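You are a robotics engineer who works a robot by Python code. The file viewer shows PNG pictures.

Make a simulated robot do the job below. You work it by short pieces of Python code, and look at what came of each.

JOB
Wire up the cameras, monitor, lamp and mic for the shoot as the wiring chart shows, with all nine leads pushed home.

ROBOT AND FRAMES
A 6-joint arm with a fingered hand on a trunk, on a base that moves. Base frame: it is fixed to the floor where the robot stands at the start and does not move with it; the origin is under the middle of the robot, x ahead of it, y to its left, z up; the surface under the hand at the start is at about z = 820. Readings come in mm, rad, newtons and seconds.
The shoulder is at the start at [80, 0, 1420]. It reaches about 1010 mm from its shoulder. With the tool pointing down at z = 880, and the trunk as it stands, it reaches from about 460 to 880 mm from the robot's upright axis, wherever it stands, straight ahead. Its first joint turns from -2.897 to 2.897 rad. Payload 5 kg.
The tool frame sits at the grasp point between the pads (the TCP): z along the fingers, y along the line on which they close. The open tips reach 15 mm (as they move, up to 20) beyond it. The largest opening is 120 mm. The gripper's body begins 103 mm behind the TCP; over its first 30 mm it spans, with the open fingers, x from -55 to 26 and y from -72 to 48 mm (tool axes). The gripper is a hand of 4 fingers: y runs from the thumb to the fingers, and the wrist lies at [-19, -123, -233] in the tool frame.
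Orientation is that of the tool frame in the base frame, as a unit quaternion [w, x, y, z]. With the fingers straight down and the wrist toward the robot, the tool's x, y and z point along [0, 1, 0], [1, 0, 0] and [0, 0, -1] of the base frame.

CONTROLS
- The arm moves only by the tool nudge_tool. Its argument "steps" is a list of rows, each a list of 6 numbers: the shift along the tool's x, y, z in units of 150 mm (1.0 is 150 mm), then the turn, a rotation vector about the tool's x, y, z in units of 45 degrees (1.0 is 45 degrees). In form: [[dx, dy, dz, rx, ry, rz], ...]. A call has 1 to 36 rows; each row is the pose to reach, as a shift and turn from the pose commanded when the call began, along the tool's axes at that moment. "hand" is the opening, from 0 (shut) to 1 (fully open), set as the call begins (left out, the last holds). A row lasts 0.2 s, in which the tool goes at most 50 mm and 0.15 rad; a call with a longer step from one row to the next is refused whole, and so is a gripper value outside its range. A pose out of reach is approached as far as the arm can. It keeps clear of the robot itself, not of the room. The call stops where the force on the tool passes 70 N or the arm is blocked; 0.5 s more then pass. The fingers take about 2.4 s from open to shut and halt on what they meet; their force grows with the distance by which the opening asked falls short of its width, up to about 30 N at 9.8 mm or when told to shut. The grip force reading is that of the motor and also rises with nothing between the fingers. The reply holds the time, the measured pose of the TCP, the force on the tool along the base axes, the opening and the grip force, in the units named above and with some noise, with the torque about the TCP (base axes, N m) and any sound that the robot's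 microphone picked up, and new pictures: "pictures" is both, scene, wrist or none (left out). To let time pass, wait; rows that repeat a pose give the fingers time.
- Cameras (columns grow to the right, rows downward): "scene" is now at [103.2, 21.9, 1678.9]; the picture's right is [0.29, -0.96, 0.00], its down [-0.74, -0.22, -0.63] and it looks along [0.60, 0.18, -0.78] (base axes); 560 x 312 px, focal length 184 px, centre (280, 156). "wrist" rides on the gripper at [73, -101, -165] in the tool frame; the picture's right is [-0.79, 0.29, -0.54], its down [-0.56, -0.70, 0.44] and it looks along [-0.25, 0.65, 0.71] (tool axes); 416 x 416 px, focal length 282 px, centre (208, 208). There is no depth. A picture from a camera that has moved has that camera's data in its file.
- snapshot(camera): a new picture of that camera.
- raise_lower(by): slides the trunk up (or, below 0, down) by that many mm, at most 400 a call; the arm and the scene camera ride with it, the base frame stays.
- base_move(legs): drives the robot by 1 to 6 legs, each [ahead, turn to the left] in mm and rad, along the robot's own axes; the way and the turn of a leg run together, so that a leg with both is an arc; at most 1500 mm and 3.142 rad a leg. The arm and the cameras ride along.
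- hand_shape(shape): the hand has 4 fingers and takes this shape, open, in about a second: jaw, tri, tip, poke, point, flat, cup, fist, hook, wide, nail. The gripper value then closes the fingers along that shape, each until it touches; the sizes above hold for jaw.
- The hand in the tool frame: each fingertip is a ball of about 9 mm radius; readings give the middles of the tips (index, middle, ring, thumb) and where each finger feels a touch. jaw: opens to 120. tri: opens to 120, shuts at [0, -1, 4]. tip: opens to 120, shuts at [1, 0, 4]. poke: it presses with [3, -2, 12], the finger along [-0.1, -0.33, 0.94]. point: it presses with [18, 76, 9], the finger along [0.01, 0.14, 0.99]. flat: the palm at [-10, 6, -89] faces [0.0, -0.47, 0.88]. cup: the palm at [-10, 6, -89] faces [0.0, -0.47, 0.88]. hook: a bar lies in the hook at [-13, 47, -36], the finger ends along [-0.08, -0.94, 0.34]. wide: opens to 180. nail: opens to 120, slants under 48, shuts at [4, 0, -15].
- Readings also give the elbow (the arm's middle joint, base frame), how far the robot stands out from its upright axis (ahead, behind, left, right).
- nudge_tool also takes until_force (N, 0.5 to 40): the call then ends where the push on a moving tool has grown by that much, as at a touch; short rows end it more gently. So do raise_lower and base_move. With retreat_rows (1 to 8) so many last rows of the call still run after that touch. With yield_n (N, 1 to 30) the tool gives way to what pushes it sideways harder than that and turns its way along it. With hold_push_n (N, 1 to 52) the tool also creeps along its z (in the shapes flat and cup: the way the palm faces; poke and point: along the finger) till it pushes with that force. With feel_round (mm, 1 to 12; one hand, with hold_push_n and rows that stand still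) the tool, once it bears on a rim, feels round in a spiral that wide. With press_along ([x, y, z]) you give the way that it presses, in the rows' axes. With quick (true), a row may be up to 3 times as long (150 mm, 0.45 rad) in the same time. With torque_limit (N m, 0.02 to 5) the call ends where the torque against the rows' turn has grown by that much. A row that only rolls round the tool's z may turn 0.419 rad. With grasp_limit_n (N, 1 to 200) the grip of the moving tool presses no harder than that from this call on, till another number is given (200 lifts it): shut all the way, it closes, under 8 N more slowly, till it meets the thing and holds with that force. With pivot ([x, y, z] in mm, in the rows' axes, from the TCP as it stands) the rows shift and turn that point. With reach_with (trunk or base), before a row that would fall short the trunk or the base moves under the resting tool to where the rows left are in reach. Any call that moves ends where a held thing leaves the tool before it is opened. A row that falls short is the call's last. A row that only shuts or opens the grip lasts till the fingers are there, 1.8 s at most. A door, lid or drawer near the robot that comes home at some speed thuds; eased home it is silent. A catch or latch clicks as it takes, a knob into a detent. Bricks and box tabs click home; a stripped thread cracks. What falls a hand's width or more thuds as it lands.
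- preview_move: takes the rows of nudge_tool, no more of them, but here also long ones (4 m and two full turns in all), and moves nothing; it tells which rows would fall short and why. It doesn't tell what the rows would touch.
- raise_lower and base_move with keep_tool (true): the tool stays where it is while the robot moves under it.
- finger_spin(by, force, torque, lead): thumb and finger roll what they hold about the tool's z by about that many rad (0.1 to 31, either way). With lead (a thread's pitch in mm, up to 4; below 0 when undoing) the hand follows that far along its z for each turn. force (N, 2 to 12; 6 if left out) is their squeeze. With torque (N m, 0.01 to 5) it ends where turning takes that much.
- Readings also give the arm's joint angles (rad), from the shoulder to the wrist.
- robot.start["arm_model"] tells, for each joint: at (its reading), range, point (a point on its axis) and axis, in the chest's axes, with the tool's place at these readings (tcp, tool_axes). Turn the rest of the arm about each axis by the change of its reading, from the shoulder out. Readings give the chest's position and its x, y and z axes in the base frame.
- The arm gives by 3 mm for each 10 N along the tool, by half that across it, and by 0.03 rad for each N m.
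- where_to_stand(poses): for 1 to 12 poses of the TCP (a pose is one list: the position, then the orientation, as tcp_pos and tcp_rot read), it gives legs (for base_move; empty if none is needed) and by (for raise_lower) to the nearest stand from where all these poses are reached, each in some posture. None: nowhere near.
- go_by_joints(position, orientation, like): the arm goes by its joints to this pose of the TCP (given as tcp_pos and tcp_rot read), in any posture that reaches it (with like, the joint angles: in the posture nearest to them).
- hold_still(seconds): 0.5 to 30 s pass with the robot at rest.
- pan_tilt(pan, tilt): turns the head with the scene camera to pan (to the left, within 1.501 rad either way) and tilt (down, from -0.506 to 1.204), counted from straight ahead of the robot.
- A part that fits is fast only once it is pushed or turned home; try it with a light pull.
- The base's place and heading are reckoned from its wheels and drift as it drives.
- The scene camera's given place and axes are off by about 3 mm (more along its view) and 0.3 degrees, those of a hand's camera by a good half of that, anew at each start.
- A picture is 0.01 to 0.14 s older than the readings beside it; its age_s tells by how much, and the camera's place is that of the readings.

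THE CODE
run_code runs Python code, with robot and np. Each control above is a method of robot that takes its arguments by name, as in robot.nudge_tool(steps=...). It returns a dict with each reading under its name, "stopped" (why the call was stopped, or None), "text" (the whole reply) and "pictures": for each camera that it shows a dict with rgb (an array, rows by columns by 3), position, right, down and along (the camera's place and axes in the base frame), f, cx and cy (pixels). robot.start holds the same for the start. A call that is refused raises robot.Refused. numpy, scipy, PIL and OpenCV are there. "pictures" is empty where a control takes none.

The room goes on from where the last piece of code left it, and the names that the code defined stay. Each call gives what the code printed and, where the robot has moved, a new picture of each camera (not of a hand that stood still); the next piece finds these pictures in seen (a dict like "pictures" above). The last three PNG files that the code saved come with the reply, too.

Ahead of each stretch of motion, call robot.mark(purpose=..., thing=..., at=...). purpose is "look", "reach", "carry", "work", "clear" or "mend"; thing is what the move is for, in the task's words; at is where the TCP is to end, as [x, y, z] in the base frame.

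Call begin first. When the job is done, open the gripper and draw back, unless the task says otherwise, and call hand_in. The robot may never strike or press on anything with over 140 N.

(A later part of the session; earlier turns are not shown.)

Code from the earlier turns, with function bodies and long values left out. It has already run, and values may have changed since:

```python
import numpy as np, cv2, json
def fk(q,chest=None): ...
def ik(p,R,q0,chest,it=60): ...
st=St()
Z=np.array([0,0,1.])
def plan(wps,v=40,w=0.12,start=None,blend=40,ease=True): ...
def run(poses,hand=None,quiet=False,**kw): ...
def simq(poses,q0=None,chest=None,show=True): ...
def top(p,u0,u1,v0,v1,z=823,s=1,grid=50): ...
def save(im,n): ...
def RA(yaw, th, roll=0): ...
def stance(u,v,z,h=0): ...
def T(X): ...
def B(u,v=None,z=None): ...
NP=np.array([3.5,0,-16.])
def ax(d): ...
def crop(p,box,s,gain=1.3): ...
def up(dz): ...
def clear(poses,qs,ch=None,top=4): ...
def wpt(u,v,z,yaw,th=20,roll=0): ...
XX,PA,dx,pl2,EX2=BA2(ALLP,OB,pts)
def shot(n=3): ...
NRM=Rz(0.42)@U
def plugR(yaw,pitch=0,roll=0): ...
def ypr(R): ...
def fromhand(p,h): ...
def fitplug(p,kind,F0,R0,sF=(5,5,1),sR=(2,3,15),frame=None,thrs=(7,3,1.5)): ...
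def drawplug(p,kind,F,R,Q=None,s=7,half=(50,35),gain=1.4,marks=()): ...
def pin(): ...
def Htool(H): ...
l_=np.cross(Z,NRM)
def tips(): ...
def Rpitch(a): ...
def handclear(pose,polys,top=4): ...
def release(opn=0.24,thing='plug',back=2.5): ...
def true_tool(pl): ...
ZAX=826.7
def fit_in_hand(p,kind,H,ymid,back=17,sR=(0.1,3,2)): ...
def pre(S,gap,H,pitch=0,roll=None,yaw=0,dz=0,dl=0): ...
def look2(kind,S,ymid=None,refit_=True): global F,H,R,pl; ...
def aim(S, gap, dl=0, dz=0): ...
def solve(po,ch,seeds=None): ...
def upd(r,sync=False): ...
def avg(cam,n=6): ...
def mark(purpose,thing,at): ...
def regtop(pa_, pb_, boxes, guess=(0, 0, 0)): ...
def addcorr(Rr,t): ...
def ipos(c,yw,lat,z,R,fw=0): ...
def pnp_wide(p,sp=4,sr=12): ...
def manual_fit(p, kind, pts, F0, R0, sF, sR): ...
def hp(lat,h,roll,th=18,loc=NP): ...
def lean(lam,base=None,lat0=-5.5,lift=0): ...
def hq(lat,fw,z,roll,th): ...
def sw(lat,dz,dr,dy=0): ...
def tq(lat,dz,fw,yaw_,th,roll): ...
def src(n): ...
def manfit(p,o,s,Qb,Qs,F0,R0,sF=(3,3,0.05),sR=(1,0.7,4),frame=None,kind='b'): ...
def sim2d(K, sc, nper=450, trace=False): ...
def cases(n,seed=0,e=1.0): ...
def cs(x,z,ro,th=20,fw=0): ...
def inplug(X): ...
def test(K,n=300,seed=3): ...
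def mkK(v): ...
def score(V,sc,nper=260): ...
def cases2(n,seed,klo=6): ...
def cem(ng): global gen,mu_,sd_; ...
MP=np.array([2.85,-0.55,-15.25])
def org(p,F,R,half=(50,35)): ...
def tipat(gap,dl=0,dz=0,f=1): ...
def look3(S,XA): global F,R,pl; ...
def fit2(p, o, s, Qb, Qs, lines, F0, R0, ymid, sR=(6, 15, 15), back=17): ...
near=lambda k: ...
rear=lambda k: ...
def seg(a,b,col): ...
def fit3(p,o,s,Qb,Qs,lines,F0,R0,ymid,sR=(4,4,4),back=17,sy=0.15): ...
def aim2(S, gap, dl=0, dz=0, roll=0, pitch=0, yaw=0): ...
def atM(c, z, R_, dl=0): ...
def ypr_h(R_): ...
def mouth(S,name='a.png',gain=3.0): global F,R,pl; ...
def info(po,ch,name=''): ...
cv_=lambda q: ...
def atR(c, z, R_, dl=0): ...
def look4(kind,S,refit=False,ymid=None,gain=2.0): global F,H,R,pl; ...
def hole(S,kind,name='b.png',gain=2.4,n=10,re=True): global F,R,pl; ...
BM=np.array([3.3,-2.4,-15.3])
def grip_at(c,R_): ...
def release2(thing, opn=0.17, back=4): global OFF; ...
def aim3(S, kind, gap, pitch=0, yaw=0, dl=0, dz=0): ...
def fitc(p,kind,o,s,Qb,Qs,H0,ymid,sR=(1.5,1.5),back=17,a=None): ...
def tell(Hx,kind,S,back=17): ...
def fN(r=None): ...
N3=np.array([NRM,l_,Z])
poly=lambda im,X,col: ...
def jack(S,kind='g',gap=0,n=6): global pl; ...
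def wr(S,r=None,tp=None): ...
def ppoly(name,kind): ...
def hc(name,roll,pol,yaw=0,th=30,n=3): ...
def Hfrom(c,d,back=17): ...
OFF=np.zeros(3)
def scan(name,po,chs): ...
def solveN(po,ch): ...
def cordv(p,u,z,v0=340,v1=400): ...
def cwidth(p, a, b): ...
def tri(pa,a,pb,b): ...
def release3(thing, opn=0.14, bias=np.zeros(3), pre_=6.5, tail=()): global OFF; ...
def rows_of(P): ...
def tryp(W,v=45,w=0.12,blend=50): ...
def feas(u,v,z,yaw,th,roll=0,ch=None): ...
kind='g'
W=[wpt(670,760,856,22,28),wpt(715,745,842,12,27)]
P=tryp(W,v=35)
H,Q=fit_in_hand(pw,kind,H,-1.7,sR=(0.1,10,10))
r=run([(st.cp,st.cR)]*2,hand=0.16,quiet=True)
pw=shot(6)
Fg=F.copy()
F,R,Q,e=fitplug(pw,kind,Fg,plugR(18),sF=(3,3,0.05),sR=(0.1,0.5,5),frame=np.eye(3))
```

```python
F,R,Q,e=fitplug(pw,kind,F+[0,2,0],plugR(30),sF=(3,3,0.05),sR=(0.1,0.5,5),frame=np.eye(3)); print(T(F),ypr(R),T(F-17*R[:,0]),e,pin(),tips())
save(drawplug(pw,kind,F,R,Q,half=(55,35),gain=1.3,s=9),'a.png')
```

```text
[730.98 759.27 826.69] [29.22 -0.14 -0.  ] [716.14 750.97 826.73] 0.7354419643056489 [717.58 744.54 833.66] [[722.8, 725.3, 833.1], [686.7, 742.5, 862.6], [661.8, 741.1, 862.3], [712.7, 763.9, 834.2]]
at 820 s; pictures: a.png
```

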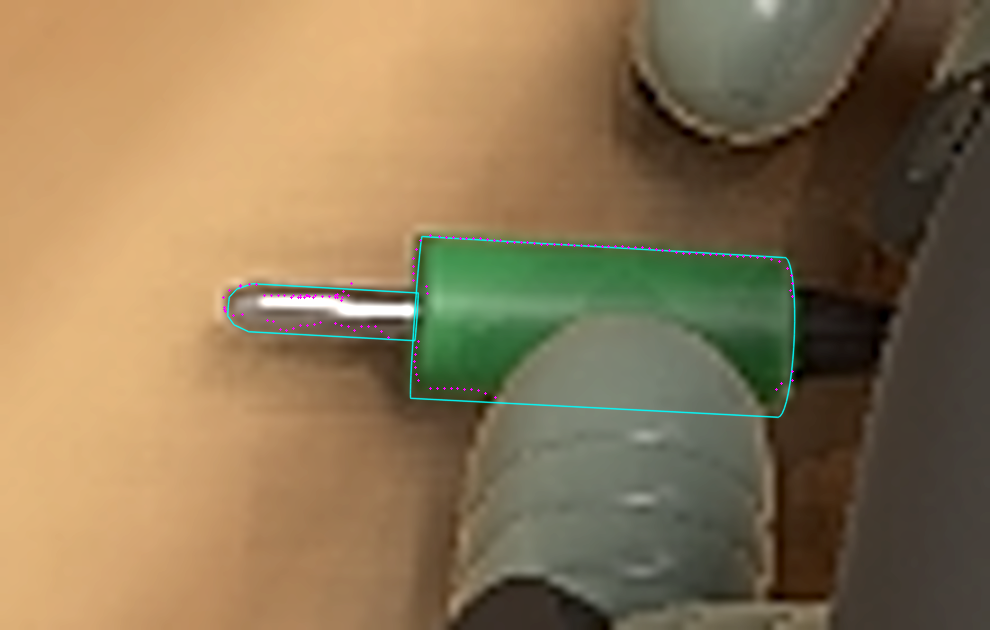

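```python
c=F-17*R[:,0]; Rg=RA(24,27)
mark('reach','green plug for PREAMP IN',atR(c,829,Rg)[0])
r=run([atR(c,834,RA(18,27),dl=-3),atR(c,833,Rg,dl=-1),atR(c,831,Rg),atR(c,829,Rg)],until_force=3,quiet=True); print(pin(),r['contact_force'])
r=run([(st.cp,st.cR)]*4,hand=0,grasp_limit_n=5,hold_push_n=3,press_along=ax(-Z),quiet=True); print(pin(),r['width'],r['finger_force'],r.get('touch'))
mark('carry','green plug to PREAMP IN',pre(XX['pIN'],25,H,roll=-10)[0])
r=run([(st.cp+d*Z,st.cR) for d in (4,12,22)],hand=0,grasp_limit_n=9,quiet=True); print(pin(),r['width'],r['finger_force'],r.get('touch'))
pw=shot(6); H,Q=fit_in_hand(pw,kind,Hfrom([1.5,-1.8,-12],[0.86,0,0.51]),-1.7,sR=(0.1,6,6)); H,Q=fit_in_hand(pw,kind,H,-1.7,sR=(0.1,6,6))
F,R=fromhand(pw,H); print(T(F),ypr(R))
save(drawplug(pw,kind,F,R,Q,half=(55,35),gain=1.3,s=9),'a.png')
```

```text
STOPPED stopped in row 4: the force on the tool changed by as much as was asked; the commanded pose now lies on the row's line, as far along as the tool got
[716.46 751.05 831.15] [0.3, -0.1, -0.1]
[716.27 750.78 831.44] 6.4 5.0 [[3.5, 5.5, -14.0], None, None, [1.6, -8.8, -10.0]]
[715.65 750.91 852.54] 6.2 3.8 [[3.2, 5.0, -12.9], None, None, [2.5, -6.4, -13.0]]
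depth by fingers -4.8
in tool [  5.   -1.7 -13.9] [ 0.89 -0.13  0.43] rms 0.48 117
depth by fingers -0.3
in tool [  5.1  -1.7 -13.7] [ 0.9  -0.14  0.41] rms 0.43 112
[729.05 762.18 851.42] [32.53  2.55  0.18]
at 824 s; pictures: scene, wrist, a.png
```

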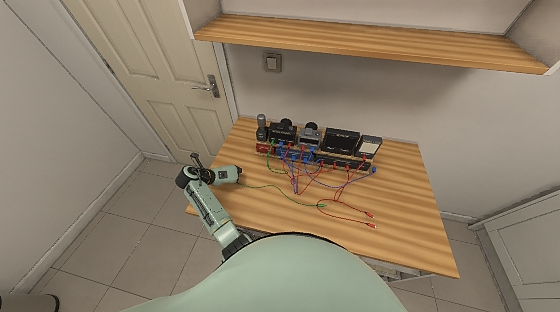

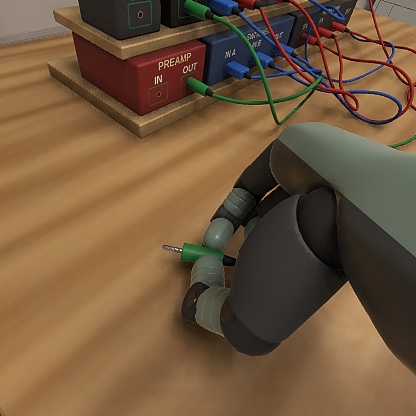

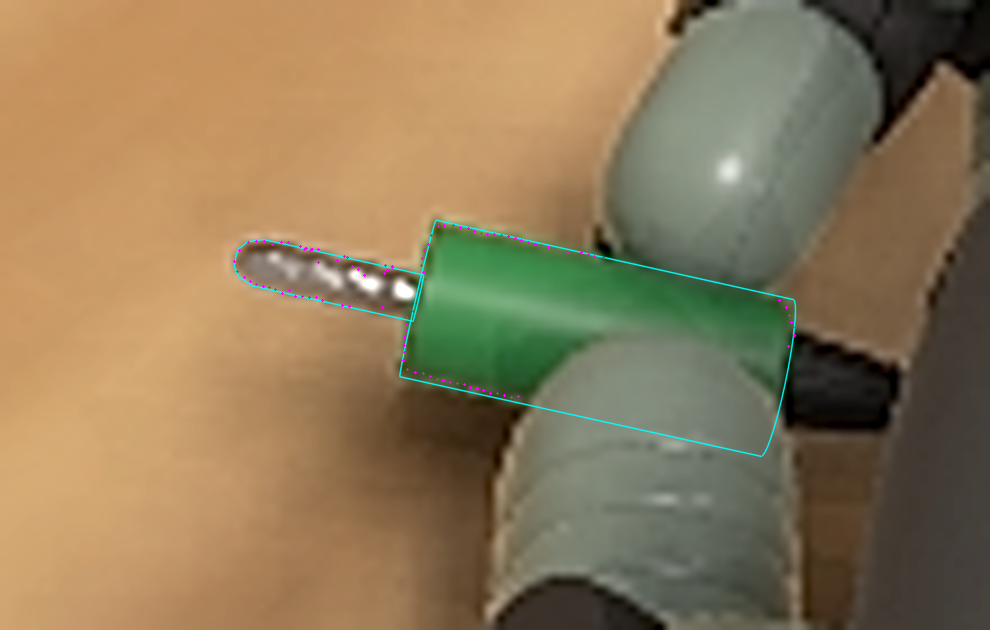

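```python
S=XX['pIN']
try:
    q_,x_=pnp_wide(pw); tp,tR=true_tool(q_); print('tool diff',(tp-st.p).round(1))
except Exception as e: print(e)
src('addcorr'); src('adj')
for ro in (-10,-5,0):
    po=pre(S,25,H,roll=ro); print(ro,T(po[0]),solve(po,st.chest)); 
    ph=pre(S,0,H,roll=ro); print(handclear(ph,{'pOUT':ppoly('pOUT','g'),'blackM':ppoly('blackM','g')},top=6))
print(ypr(Htool(H)[1]) if 0 else '', ypr(fromhand(pw,H)[1]))
```

```text
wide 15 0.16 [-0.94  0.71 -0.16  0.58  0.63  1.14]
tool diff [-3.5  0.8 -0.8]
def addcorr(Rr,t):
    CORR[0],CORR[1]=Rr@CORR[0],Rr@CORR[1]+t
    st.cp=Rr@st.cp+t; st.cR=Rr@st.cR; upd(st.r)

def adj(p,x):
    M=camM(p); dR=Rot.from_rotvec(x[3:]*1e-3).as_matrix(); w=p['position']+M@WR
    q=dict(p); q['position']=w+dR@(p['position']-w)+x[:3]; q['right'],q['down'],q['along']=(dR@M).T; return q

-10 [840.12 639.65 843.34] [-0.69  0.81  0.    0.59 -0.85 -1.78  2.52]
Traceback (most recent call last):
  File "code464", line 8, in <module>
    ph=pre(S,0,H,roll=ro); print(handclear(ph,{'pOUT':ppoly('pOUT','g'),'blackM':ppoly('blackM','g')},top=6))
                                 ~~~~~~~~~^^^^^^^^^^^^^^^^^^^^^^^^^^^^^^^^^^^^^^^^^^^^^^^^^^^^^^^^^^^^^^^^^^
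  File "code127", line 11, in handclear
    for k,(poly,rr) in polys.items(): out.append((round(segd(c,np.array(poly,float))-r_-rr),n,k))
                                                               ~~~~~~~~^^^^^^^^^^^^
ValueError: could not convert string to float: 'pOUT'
at 824 s; pictures: none, as the robot has not moved
```

```python
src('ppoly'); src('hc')
polys={**ppoly('pOUT','g'),**ppoly('blackM','g')}
for ro in (-15,-10,-5,0):
    po=pre(S,25,H,roll=ro); ph=pre(S,0,H,roll=ro); print(ro,T(po[0]).round(),solve(ph,st.chest).round(2)); 
    print(handclear(ph,polys,top=6))
```

```text
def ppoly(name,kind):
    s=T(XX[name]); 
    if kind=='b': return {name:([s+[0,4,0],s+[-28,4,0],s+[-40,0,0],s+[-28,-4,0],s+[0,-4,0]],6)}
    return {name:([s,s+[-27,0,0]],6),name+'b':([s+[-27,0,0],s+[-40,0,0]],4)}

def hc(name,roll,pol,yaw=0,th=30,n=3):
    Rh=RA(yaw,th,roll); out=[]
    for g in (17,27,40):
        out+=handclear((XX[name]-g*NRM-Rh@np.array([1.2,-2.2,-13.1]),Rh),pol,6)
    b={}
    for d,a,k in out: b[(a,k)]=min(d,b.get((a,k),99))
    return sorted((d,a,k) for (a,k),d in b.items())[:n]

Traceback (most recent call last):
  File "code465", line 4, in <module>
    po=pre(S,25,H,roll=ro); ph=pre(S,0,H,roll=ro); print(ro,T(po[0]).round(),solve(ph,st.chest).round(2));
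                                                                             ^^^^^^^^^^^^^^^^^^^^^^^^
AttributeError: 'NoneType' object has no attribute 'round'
at 824 s; pictures: none, as the robot has not moved
```

```python
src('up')
for ro in (-15,-10,-5,0):
    ph=pre(S,-8,H,roll=ro); scan('roll %d'%ro,ph,[(dz,up(dz)) for dz in (0,-40,-80,-120)])
    print(handclear(pre(S,0,H,roll=ro),polys,top=6))
```

```text
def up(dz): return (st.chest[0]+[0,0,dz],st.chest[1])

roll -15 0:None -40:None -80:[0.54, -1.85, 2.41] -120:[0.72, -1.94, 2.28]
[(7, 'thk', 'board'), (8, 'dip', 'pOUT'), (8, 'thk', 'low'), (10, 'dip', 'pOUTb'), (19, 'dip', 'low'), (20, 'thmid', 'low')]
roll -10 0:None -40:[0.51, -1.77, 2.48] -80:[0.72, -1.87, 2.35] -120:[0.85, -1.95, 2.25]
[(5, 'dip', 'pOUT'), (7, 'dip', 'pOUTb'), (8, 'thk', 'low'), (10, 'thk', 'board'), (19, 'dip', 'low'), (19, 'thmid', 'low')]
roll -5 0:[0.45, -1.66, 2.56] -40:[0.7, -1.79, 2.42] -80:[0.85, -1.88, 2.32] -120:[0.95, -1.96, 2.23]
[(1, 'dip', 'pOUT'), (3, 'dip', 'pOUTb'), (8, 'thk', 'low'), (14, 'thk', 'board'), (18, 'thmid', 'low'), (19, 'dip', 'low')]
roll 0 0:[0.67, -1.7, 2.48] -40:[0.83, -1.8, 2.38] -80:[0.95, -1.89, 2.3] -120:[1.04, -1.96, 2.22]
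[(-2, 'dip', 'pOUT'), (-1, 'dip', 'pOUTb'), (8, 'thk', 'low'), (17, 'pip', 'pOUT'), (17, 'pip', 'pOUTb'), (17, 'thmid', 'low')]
at 824 s; pictures: none, as the robot has not moved
```

```python
ch=up(-90)
q0=solve((st.cp,st.cR),ch); print(q0.round(2))
W=[pre(S,60,H,roll=-8,dz=8,dl=20,yaw=8),pre(S,25,H,roll=-10),pre(S,-6,H,roll=-10)]
P=plan(W,v=35); qs=simq(P,q0,ch); clear(P,qs,ch,top=8)
print([T(fk(q,ch)[2][3]).round() for q in qs[::3]])
for n in ('mic',):
    for ro in (-3,): scan(n,pre(XX[n],-8,H,roll=ro),[(dz,up(dz)) for dz in (0,-40,-90,-120)])
```

```text
[-0.93  0.43  0.    1.6  -0.83 -1.88  1.93]
n 7 worst 0.0 qend [-0.66, 0.86, 0.0, 0.77, -0.91, -1.9, 2.32] maxstep 0.25
clear [('thk', 'low', 3, 6), ('thk', 'board', 9, 6), ('dip', 'low', 13, 6), ('pip', 'low', 22, 6), ('thumbb', 'low', 23, 6), ('thk', 'table', 28, 5), ('dip', 'board', 29, 6), ('ring', 'table', 29, 0)]
[array([378., 555., 926.]), array([440., 574., 965.]), array([ 510.,  596., 1039.])]
mic 0:[0.67, -1.78, 2.39] -40:[0.81, -1.87, 2.29] -90:[0.92, -1.96, 2.19] -120:[0.97, -2.0, 2.13]
at 824 s; pictures: none, as the robot has not moved
```

```python
mark('carry','green plug to PREAMP IN',pre(S,28,H,roll=-10)[0])
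r=robot.raise_lower(by=-90,keep_tool=True); upd(r,True); print(r['stopped'],pin(),T(st.chest[0]))
W=[pre(S,65,H,roll=-8,dz=6,dl=22,yaw=8),pre(S,28,H,roll=-10)]
P=tryp(W,v=35)
r=run(P,quiet=True); print(r['width'],r['finger_force'],r['contact_force'])
pw=shot(6); q_,x_=pnp_wide(pw); tp,tR=true_tool(q_); print('tool diff',(tp-st.p).round(1))
look4(kind,S)
```

```text
None [715.44 750.98 851.74] [ 170.79  383.74 1275.8 ]
n 7 worst 0.0 qend [-0.69, 0.76, 0.0, 0.96, -0.93, -1.98, 2.26] maxstep 0.17
q5min -1.99 q3 0.96 1.56 q6 2.26
clear [('ring', 'table', 27, 0), ('thk', 'table', 28, 6), ('thk', 'board', 30, 6), ('ringp', 'table', 31, 0)]
every row is in reach
5.6 3.9 [-0.3, 0.0, 0.4]
wide 22 0.3 [-1.03 -1.18  1.23  1.34  3.65 -0.15]
tool diff [-2.9  0.2  0.9]
pnp n 22 med err 0.26 x [-0.8  -1.14  1.28  1.16  4.55 -0.66]
plug [850.5 642.5 856.5] [ 0.44 -0.64 -9.76] tip to go: along 17.0 left 1.7 up 0.9
at 828 s; pictures: scene, wrist, a.png
```

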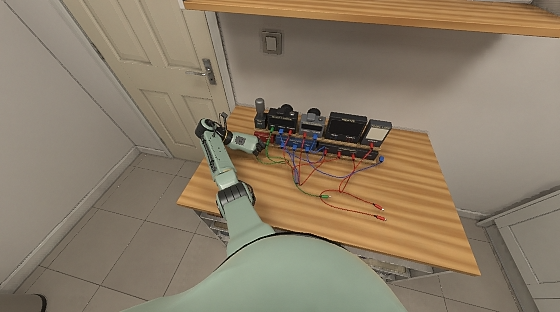

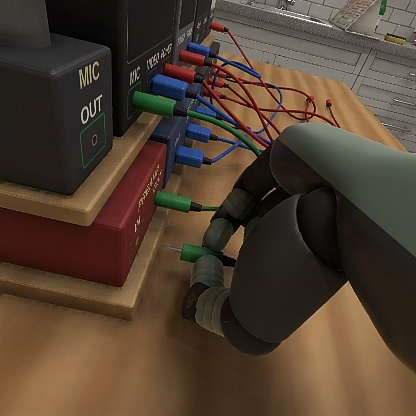

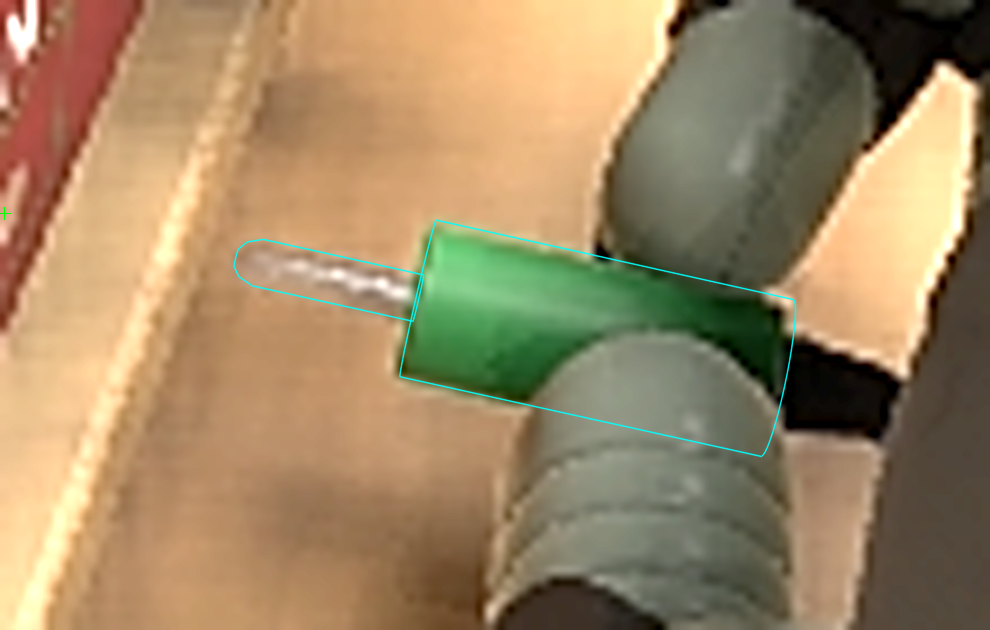

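```python
look4(kind,S,refit=True,ymid=-1.7)
po=aim3(S,kind,3.2)
mark('work','green plug into PREAMP IN',po[0]+17*NRM)
r=run(plan([po],v=7,w=0.03),until_force=3,quiet=True); print(fN(),r['width'],r['finger_force'])
o=hole(S,kind)
```

```text
pnp n 22 med err 0.25 x [-0.79 -1.14  1.27  1.14  4.53 -0.67]
depth by fingers 0.7
in tool [  5.1  -1.7 -12.8] [ 0.9  -0.14  0.41] rms 0.72 100
plug [850.9 642.3 855.8] [ 0.55 -0.49 -9.76] tip to go: along 16.7 left 1.8 up 1.6
[-0.1 -0.2  0.2] 5.6 4.3
pnp n 17 med err 0.23 x [-0.46  0.13  0.3  -1.06  0.98  1.96]
[ 0.56  0.24 -9.63] tip to go: along 2.3 left -0.5 up 0.3
at 829 s; pictures: scene, wrist, a.png, b.png
```

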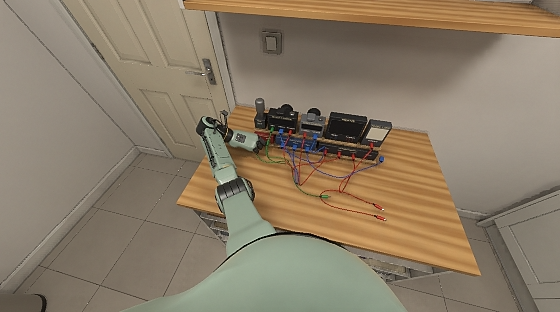

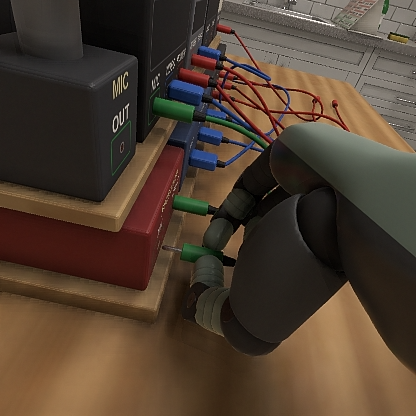

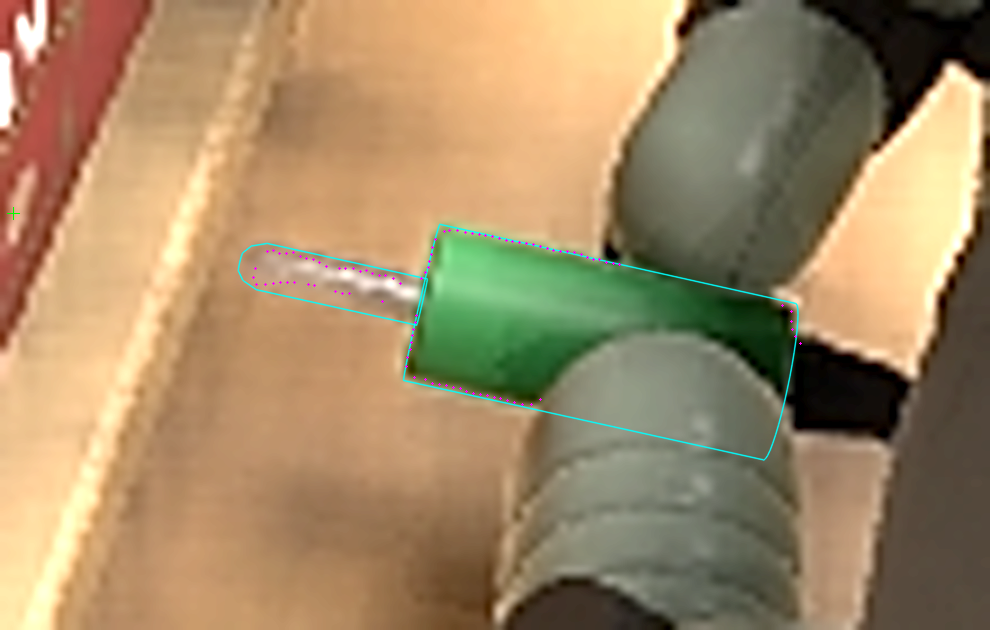

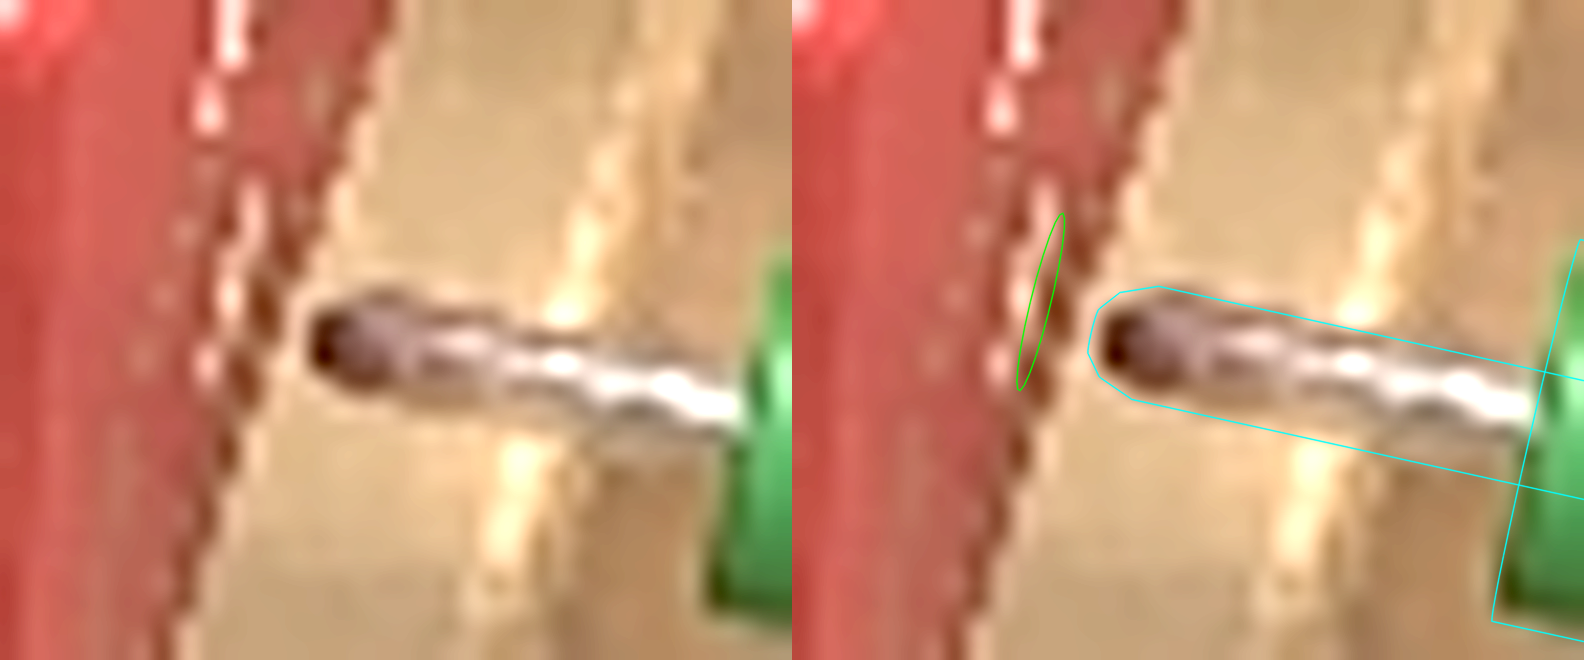

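```python
b0=st.cp-0.4*l_+0.2*Z
r=run([(b0+d*NRM,st.cR) for d in (0.5,1.8,3,4.2,5.5,7,8.5)],until_force=3,quiet=True); print(fN(),r['width'],r['finger_force'],(st.cp-b0)@NRM)
o=hole(S,kind); look4(kind,S)
```

```text
[-2.3  0.7  0. ] 5.6 6.9 8.50000000000003
pnp n 14 med err 0.23 x [-0.32  0.12 -0.45  2.52  1.8   2.56]
[ 0.64  0.32 -9.54] tip to go: along -5.3 left -1.9 up -0.5
pnp n 14 med err 0.23 x [-0.32  0.12 -0.45  2.51  1.81  2.57]
plug [872.8 646.2 857.8] [ 0.64  0.32 -9.54] tip to go: along -5.3 left -1.9 up -0.5
at 831 s; pictures: scene, wrist, b.png, a.png
```

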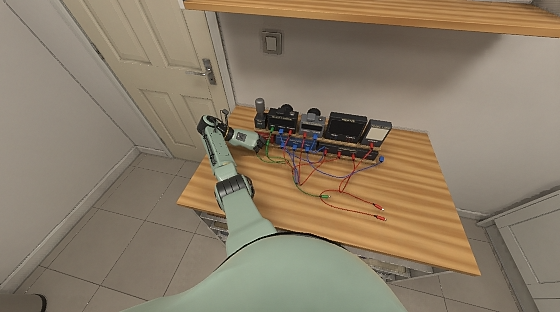

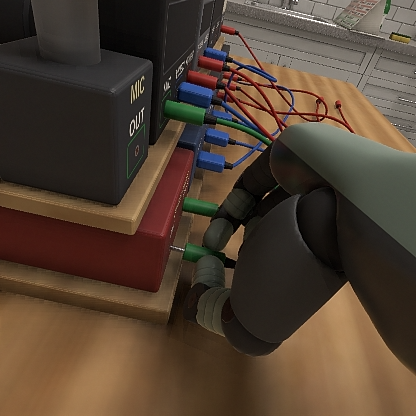

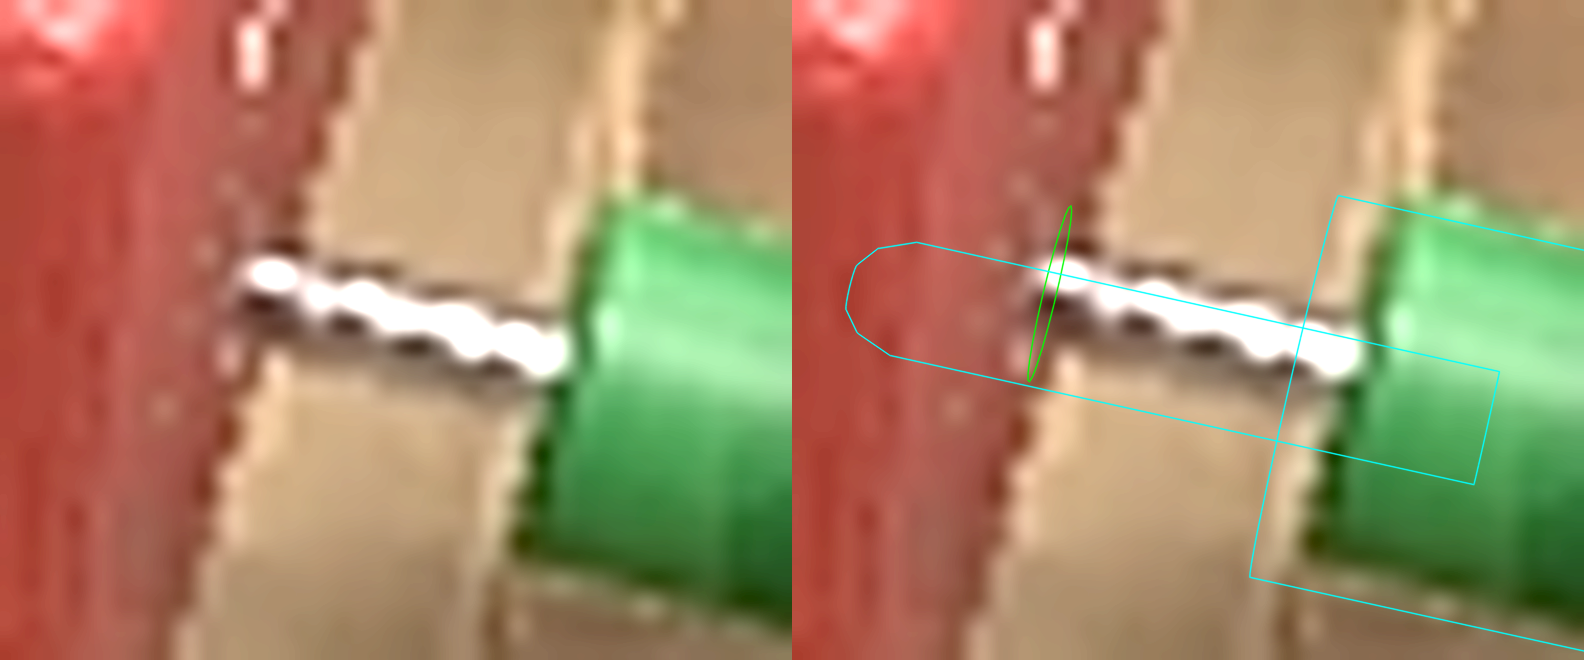

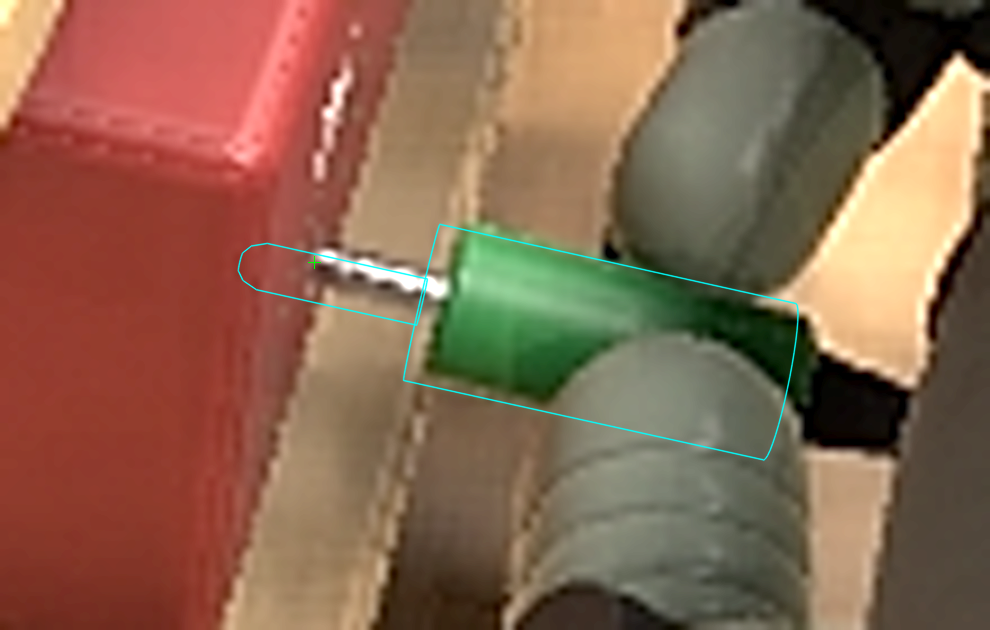

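```python
b1=st.cp.copy(); bias=1.5*l_+4*Z
r=run([(b1+bias*t,st.cR) for t in np.linspace(0.1,1,10)],hand=0,grasp_limit_n=200,hold_push_n=20,press_along=ax(NRM),quiet=True)
print(r['text'][:300].split('\n')[0], r.get('sound'), fN(),r['width'],r['finger_force'],(N3@(st.p-b1)).round(1))
print([l for l in r['text'].split('\n') if 'ear' in l or 'sound' in l or 'micro' in l])
jack(S,kind); print(wr(S))
```

```text
clock: 833.7 None [-17.1   0.4  -3.3] 3.3 31.0 [13.1  1.3  1.5]
['heard: snap']
pnp n 5 med err 0.09 x [ 0.11 -0.18  0.04  2.15 -0.51  2.  ]
touch [[-13.3, -5.2, -0.9], None, None, [-10.7, 6.0, -1.6]] BM [-15.    3.9   3.5]
(array([-17.1,   0.4,  -3.3]), array([ 10., -42.,  46.]))
at 834 s; pictures: scene, wrist, a.png
```

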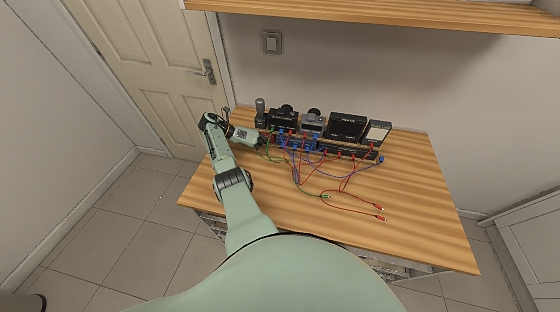

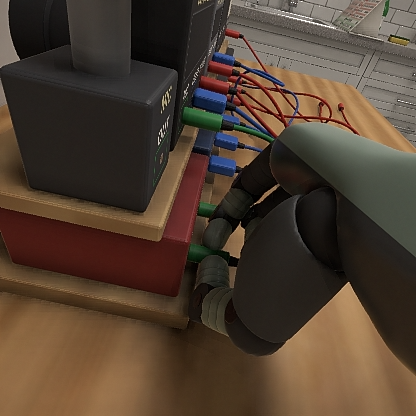

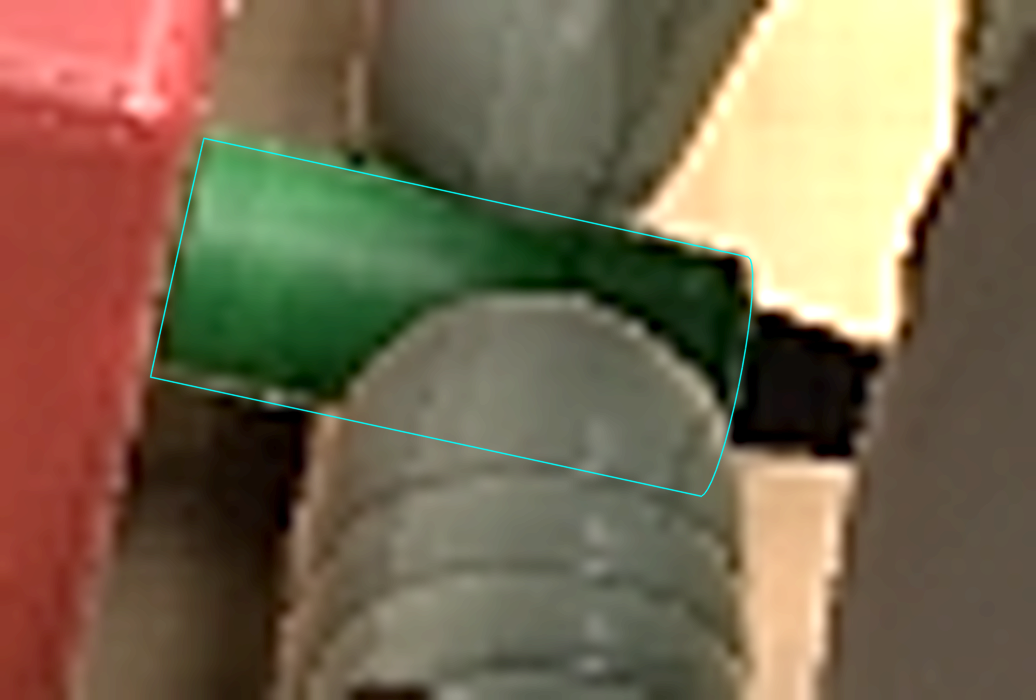

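```python
release3('green plug in PREAMP IN',bias=0.5*l_+1.5*Z,tail=[-34*NRM+34*Z+4*l_,-58*NRM+50*Z+6*l_])
SC=avg('scene',6); save(top(SC,480,960,-100,900,s=1.4),'b.png'); pw=shot(4); save(crop(pw,(0,0,416,416),2,1.4),'c.png'); print(pin(),T(st.chest[0]))
```

```text
resync [ 0.1 -0.2  0.3] force [0.1, -0.1, -0.1] None
[843.69 647.14 889.24] [ 172.27  384.02 1276.3 ]
at 836 s; pictures: scene, wrist, b.png, c.png
```

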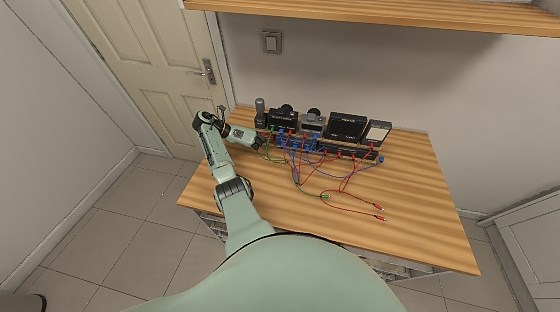

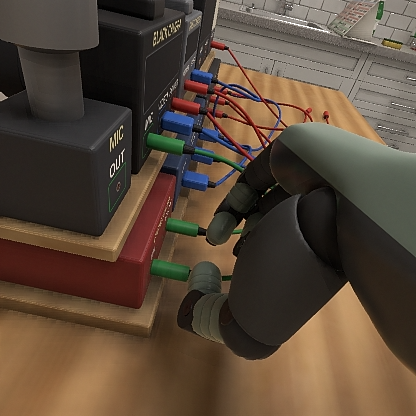

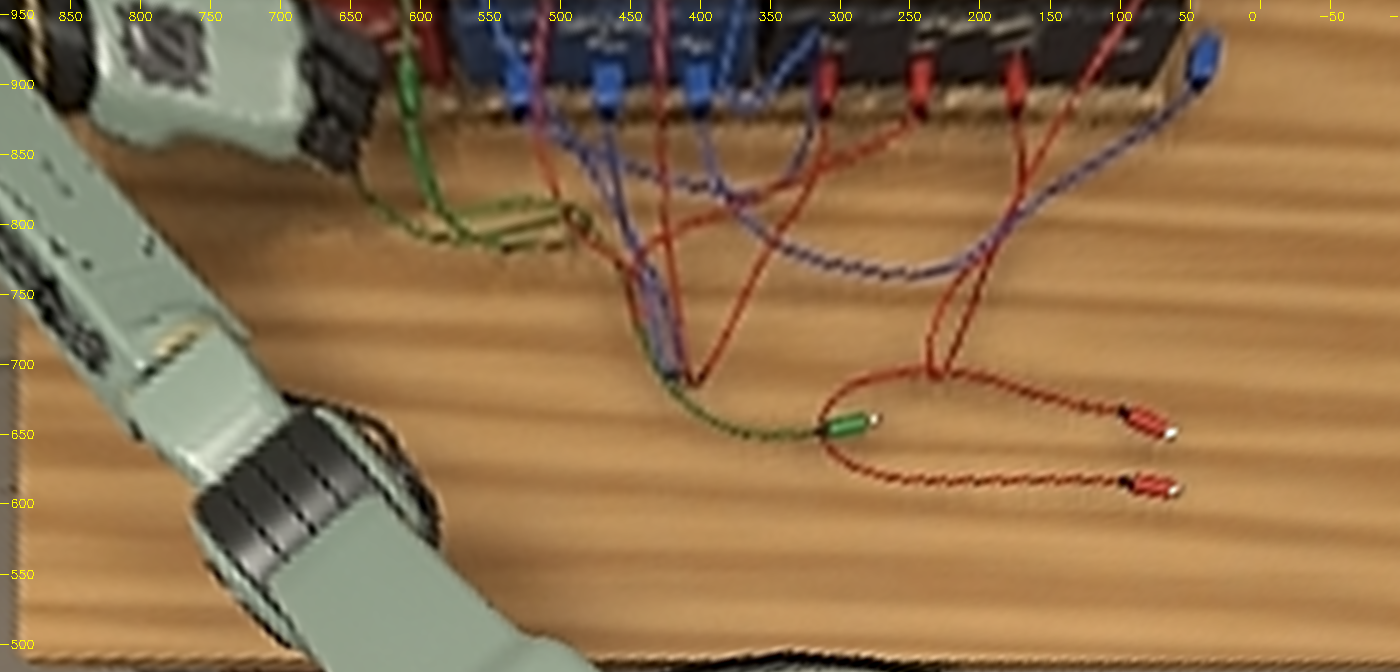

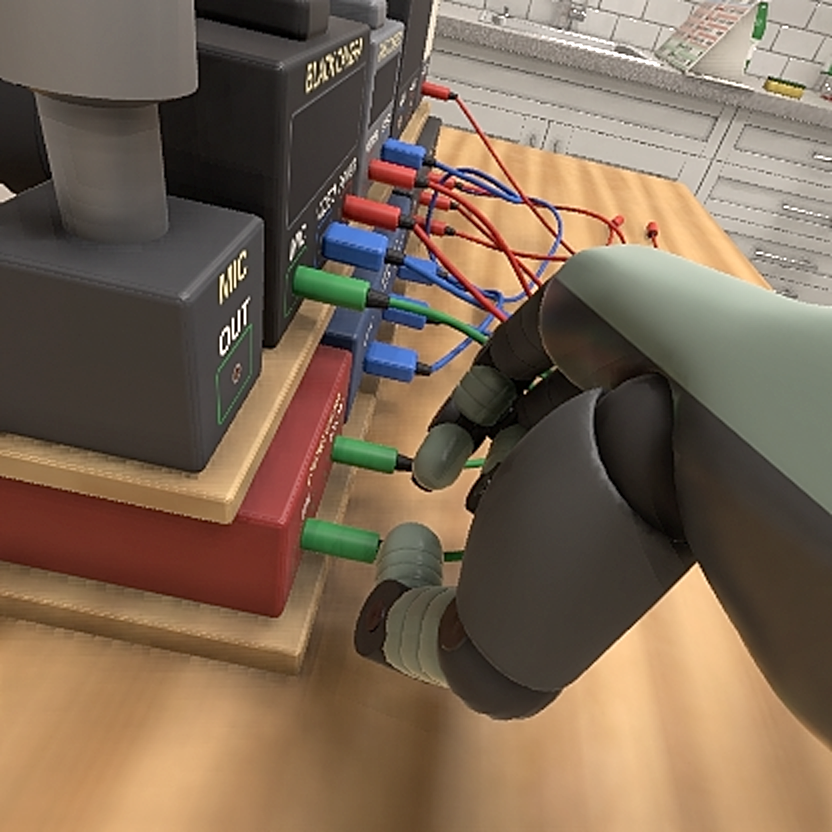

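```python
print(st.r['text']); print(st.r['stopped'])
```

```text
clock: 836.1
tcp_pos: [912.9, 543.2, 873.6]
tcp_rot: [0.117, 0.964, -0.109, 0.213]
contact_force: [0.1, -0.1, -0.1]
ft_torque: [0.01, 0.01, -0.01]
width: 19.1
finger_force: 0.0
shape: nail
fingertips: [[4.1, 18.4, -14.9], [-10.6, -4.2, -55.8], [-32.7, -9.6, -65.4], [4.2, -18.1, -15.9]]
joint angles: [-0.689, 0.798, 0.0, 0.976, -0.955, -2.011, 2.22]
elbow: [558.1, 538.2, 1019.6]
out of reach, approached as far as the arm can: row 7 (row 7: joint 5 at its end (1 is at the shoulder); short by 13.0 mm and 0.0 rad)
joints allow a turn about the tool's z of: [0.0, -4.014]
trunk travel left (down, up): [-555.0, 285.0]
robot x, y, heading: [211.7, 366.9, -0.104]
stands out: [711.0, 296.0, 484.0, 338.0]
chest position: [211.5, 367.1, 1276.3]
chest axes: [[0.9951, -0.0987, -0.0002], [0.0987, 0.9951, -0.0002], [0.0002, 0.0001, 1.0]]
head pan, tilt: [0.201, 0.901]
None
at 836 s; pictures: none, as the robot has not moved
```

```python
chs=[(int(st.chest[0][2]+dz),up(dz)) for dz in (90,160,220,280)]
for yaw in (-68,-72,-76,-80):
    for th,ro in ((27,0),(27,6),(27,-6),(22,0)):
        scan('yaw %d th %d ro %d'%(yaw,th,ro),wpt(655,297,830,yaw,th,ro),chs)
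print([ (j['range']) for j in robot.start['arm_model']['joints']] if isinstance(robot.start['arm_model'],dict) else robot.start['arm_model'])
```

```text
yaw -68 th 27 ro 0 1366:None 1436:None 1496:None 1556:None
yaw -68 th 27 ro 6 1366:None 1436:None 1496:None 1556:None
yaw -68 th 27 ro -6 1366:None 1436:None 1496:None 1556:None
yaw -68 th 22 ro 0 1366:None 1436:None 1496:[1.12, -1.95, 2.94] 1556:None
yaw -72 th 27 ro 0 1366:None 1436:None 1496:None 1556:None
yaw -72 th 27 ro 6 1366:None 1436:None 1496:None 1556:None
yaw -72 th 27 ro -6 1366:None 1436:None 1496:None 1556:[0.21, -1.59, -3.0]
yaw -72 th 22 ro 0 1366:None 1436:None 1496:[1.08, -1.96, 3.0] 1556:None
yaw -76 th 27 ro 0 1366:None 1436:None 1496:None 1556:None
yaw -76 th 27 ro 6 1366:None 1436:None 1496:None 1556:None
yaw -76 th 27 ro -6 1366:None 1436:None 1496:None 1556:None
yaw -76 th 22 ro 0 1366:None 1436:None 1496:None 1556:None
yaw -80 th 27 ro 0 1366:None 1436:None 1496:None 1556:[0.51, -1.69, -2.96]
yaw -80 th 27 ro 6 1366:None 1436:None 1496:None 1556:[0.78, -1.72, -2.98]
yaw -80 th 27 ro -6 1366:None 1436:None 1496:None 1556:None
yaw -80 th 22 ro 0 1366:None 1436:None 1496:None 1556:None
Traceback (most recent call last):
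  File "code474", line 5, in <module>
    print([ (j['range']) for j in robot.start['arm_model']['joints']] if isinstance(robot.start['arm_model'],dict) else robot.start['arm_model'])
                                  ~~~~~~~~~~~~~~~~~~~~~~~~^^^^^^^^^^
KeyError: 'joints'
at 836 s; pictures: none, as the robot has not moved
```

```python
def solve2(po,ch):
    q=solve(po,ch)
    if q is None:
        rel_=ch[1].T@(po[0]-ch[0]); q_,e,a=ik(po[0],po[1],np.array([-np.arctan2(rel_[1],rel_[0]-80),0.5,0,1.0,-0.2,-1.8,2.85]),ch,it=60)
        if e<1 and a<0.5 and q_[3]>0.25 and q_[5]<0: q=q_
    return q
def minyaw(u,v,ch,th=26,z=830):
    best=None
    for yaw in range(-40,-125,-4):
        q=solve2(wpt(u,v,z,yaw,th),ch)
        if q is not None and 0<q[6]<2.97 and q[5]>-1.99: best=yaw
    return best
for (u,v) in ((174,384),(120,384),(174,480),(174,540),(120,520)):
    print((u,v),[(z,[minyaw(a,b,stance(u,v,z,1.3)) for a,b in ((655,297),(612,75),(657,80))]) for z in (1440,1500,1550)])
```

```text
(174, 384) [(1440, [-52, -92, -92]), (1500, [-64, -92, -84]), (1550, [-56, -80, -72])]
(120, 384) [(1440, [-60, -92, -84]), (1500, [-60, -84, -72]), (1550, [-52, -72, -60])]
(174, 480) [(1440, [-68, -100, -92]), (1500, [-76, -92, -80]), (1550, [-68, -76, -64])]
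(174, 540) [(1440, [-84, -96, -84]), (1500, [-80, -80, -68]), (1550, [-72, -64, -52])]
(120, 520) [(1440, [-84, -84, -72]), (1500, [-72, -68, -56]), (1550, [-64, -52, -40])]
at 836 s; pictures: none, as the robot has not moved
```

```python
chs=[(int(st.chest[0][2]+dz),up(dz)) for dz in (0,70,140,210)]
for a in ((790,640,915,-5,34,-10),(780,640,920,0,38,-10),(760,620,925,0,40,-10),(760,620,925,-10,40,-10),(760,620,935,0,45,-10),(780,640,930,5,40,-5)):
    scan(str(a),wpt(*a),chs)
for z in (1460,1475,1490,1505): print(z,[ (y,th,(lambda q:None if q is None else q[[5,6]].round(2).tolist())(solve2(wpt(655,297,zz,y,th),stance(174,384,z,1.3)))) for y,th,zz in ((-62,26,830),(-62,26,865),(-66,26,830),(-66,24,830))])
```

```text
(790, 640, 915, -5, 34, -10) 1276:None 1346:[1.25, -1.96, 2.26] 1416:[1.05, -1.85, 2.44] 1486:[0.74, -1.7, 2.66]
(780, 640, 920, 0, 38, -10) 1276:[1.53, -1.97, 2.04] 1346:[1.39, -1.89, 2.22] 1416:[1.21, -1.79, 2.4] 1486:[0.95, -1.67, 2.59]
(760, 620, 925, 0, 40, -10) 1276:[1.66, -1.97, 2.01] 1346:[1.52, -1.89, 2.19] 1416:[1.35, -1.8, 2.37] 1486:[1.12, -1.69, 2.56]
(760, 620, 925, -10, 40, -10) 1276:None 1346:None 1416:[1.18, -1.92, 2.51] 1486:[0.92, -1.8, 2.72]
(760, 620, 935, 0, 45, -10) 1276:[1.69, -1.92, 2.05] 1346:[1.55, -1.85, 2.24] 1416:[1.38, -1.77, 2.42] 1486:[1.15, -1.67, 2.61]
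(780, 640, 930, 5, 40, -5) 1276:[1.68, -1.91, 2.0] 1346:[1.55, -1.82, 2.17] 1416:[1.39, -1.71, 2.33] 1486:[1.17, -1.6, 2.51]
1460 [(-62, 26, [-2.0, 2.84]), (-62, 26, None), (-66, 26, None), (-66, 24, None)]
1475 [(-62, 26, [-1.96, 2.87]), (-62, 26, None), (-66, 26, [-1.99, 2.93]), (-66, 24, [-1.99, 2.9])]
1490 [(-62, 26, [-1.92, 2.9]), (-62, 26, None), (-66, 26, [-1.94, 2.95]), (-66, 24, [-1.95, 2.93])]
1505 [(-62, 26, [-1.88, 2.93]), (-62, 26, [-1.98, 2.86]), (-66, 26, [-1.9, 2.98]), (-66, 24, [-1.91, 2.95])]
at 836 s; pictures: none, as the robot has not moved
```

```python
W=[wpt(810,648,908,-5,31,-11),wpt(760,622,928,0,40,-9)]
P=tryp(W,v=40)
Wh=[wpt(690,480,925,-22,36,-4),wpt(655,365,900,-46,31),wpt(655,297,866,-60,27)]
ch=up(1505-st.chest[0][2]); q0=solve(W[-1],ch); P2=plan(Wh,v=45,start=W[-1]); qs=simq(P2,q0,ch); clear(P2,qs,ch); print(qs[:,5].round(2),qs[:,6].round(2),qs[:,3].round(2))
```

```text
n 4 worst 5.2 qend [-0.8, 0.43, 0.0, 1.67, -1.17, -1.98, 2.01] maxstep 0.27
q5min -2.01 q3 1.12 1.67 q6 2.16
clear [('thk', 'low', 44, 0), ('dip', 'low', 55, 0), ('thk', 'shelfb', 58, 0), ('thk', 'board', 62, 0)]
would fall short: row 1, 2 (row 1: joint 5 at its end (1 is at the shoulder); short by 15.0 mm and 0.035 rad; another posture of the arm reaches the last pose; with reach_with the robot looks for a place from which the rows are in
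n 11 worst 0.0 qend [-0.14, 0.2, 0.0, 1.29, -0.64, -1.96, 2.84] maxstep 0.1
clear [('ring', 'table', 39, 10), ('thk', 'table', 43, 10), ('ringp', 'table', 43, 10), ('dip', 'table', 45, 10)]
[-1.7  -1.78 -1.84 -1.9  -1.93 -1.96 -1.98 -1.99 -1.99 -1.97 -1.96] [2.61 2.62 2.63 2.64 2.67 2.7  2.74 2.77 2.8  2.83 2.84] [1.12 1.22 1.32 1.4  1.44 1.45 1.46 1.45 1.4  1.32 1.29]
at 836 s; pictures: scene, wrist
```

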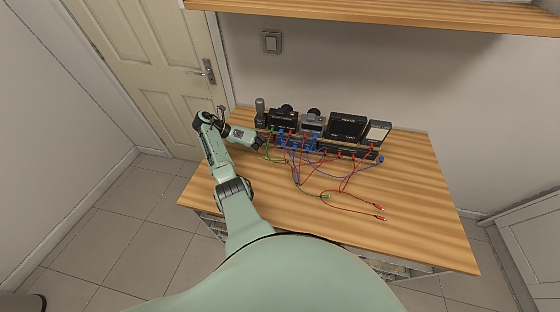

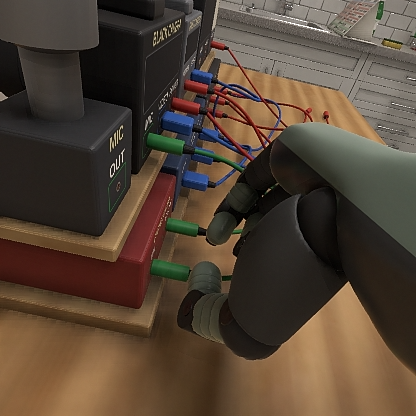

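```python
W=[wpt(820,648,900,-2,33,-11),wpt(760,622,928,3,42,-9)]
P=tryp(W,v=40)
pv=robot.preview_move(steps=rows_of(P))
if pv['text'].startswith('every'):
    mark('clear','green plug in PREAMP IN',W[-1][0]); r=run(P,hand=0.18,quiet=True)
    mark('reach','green plug for MIC OUT',Wh[-1][0])
    r=robot.raise_lower(by=float(1507-st.chest[0][2]),keep_tool=True); upd(r,True); print(r['stopped'],pin(),T(st.chest[0]))
    P2=tryp(Wh,v=45)
```

```text
n 5 worst 0.0 qend [-0.81, 0.39, 0.0, 1.71, -1.16, -1.92, 2.01] maxstep 0.2
q5min -2.0 q3 1.07 1.71 q6 2.19
clear [('thk', 'low', 34, 0), ('dip', 'low', 44, 0), ('thk', 'shelfb', 49, 0), ('thk', 'board', 52, 0)]
every row is in reach
None [760.18 621.93 926.41] [ 171.67  383.15 1504.2 ]
n 11 worst 0.0 qend [-0.15, 0.21, 0.0, 1.29, -0.64, -1.96, 2.84] maxstep 0.1
q5min -1.99 q3 1.15 1.46 q6 2.84
clear [('ring', 'table', 39, 10), ('thk', 'table', 43, 10), ('ringp', 'table', 43, 10), ('dip', 'table', 45, 10)]
every row is in reach
at 841 s; pictures: scene, wrist
```

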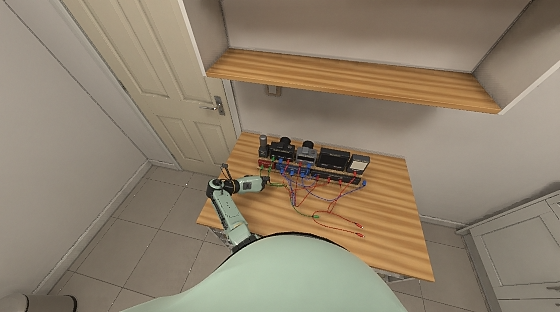

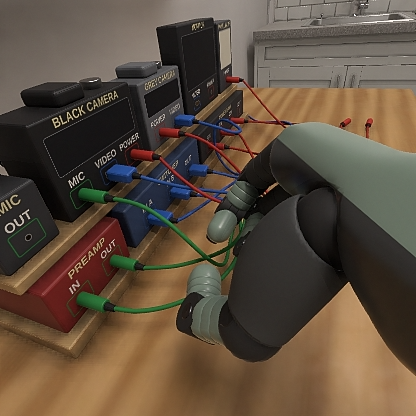

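```python
r=run(P2,quiet=True); print(pin(),r['contact_force'])
pw=shot(6); F,R,Q,e=fitplug(pw,'g',B(658,280,ZAX),plugR(-80),sF=(4,4,0.05),sR=(0.1,0.5,6),frame=np.eye(3),thrs=(12,7,3,1.5)); print(T(F),ypr(R),T(F-17*R[:,0]),e)
save(drawplug(pw,'g',F,R,Q,half=(65,50),gain=1.3,s=7),'a.png'); save(top(pw,590,720,230,370,z=824,s=6,grid=10),'b.png')
```

```text
[654.7  294.98 865.55] [-1.3, -0.2, 0.2]
[658.97 280.32 826.7 ] [-77.39  -0.04   0.  ] [655.26 296.91 826.71] 0.41398746287728144
at 844 s; pictures: scene, wrist, a.png, b.png
```

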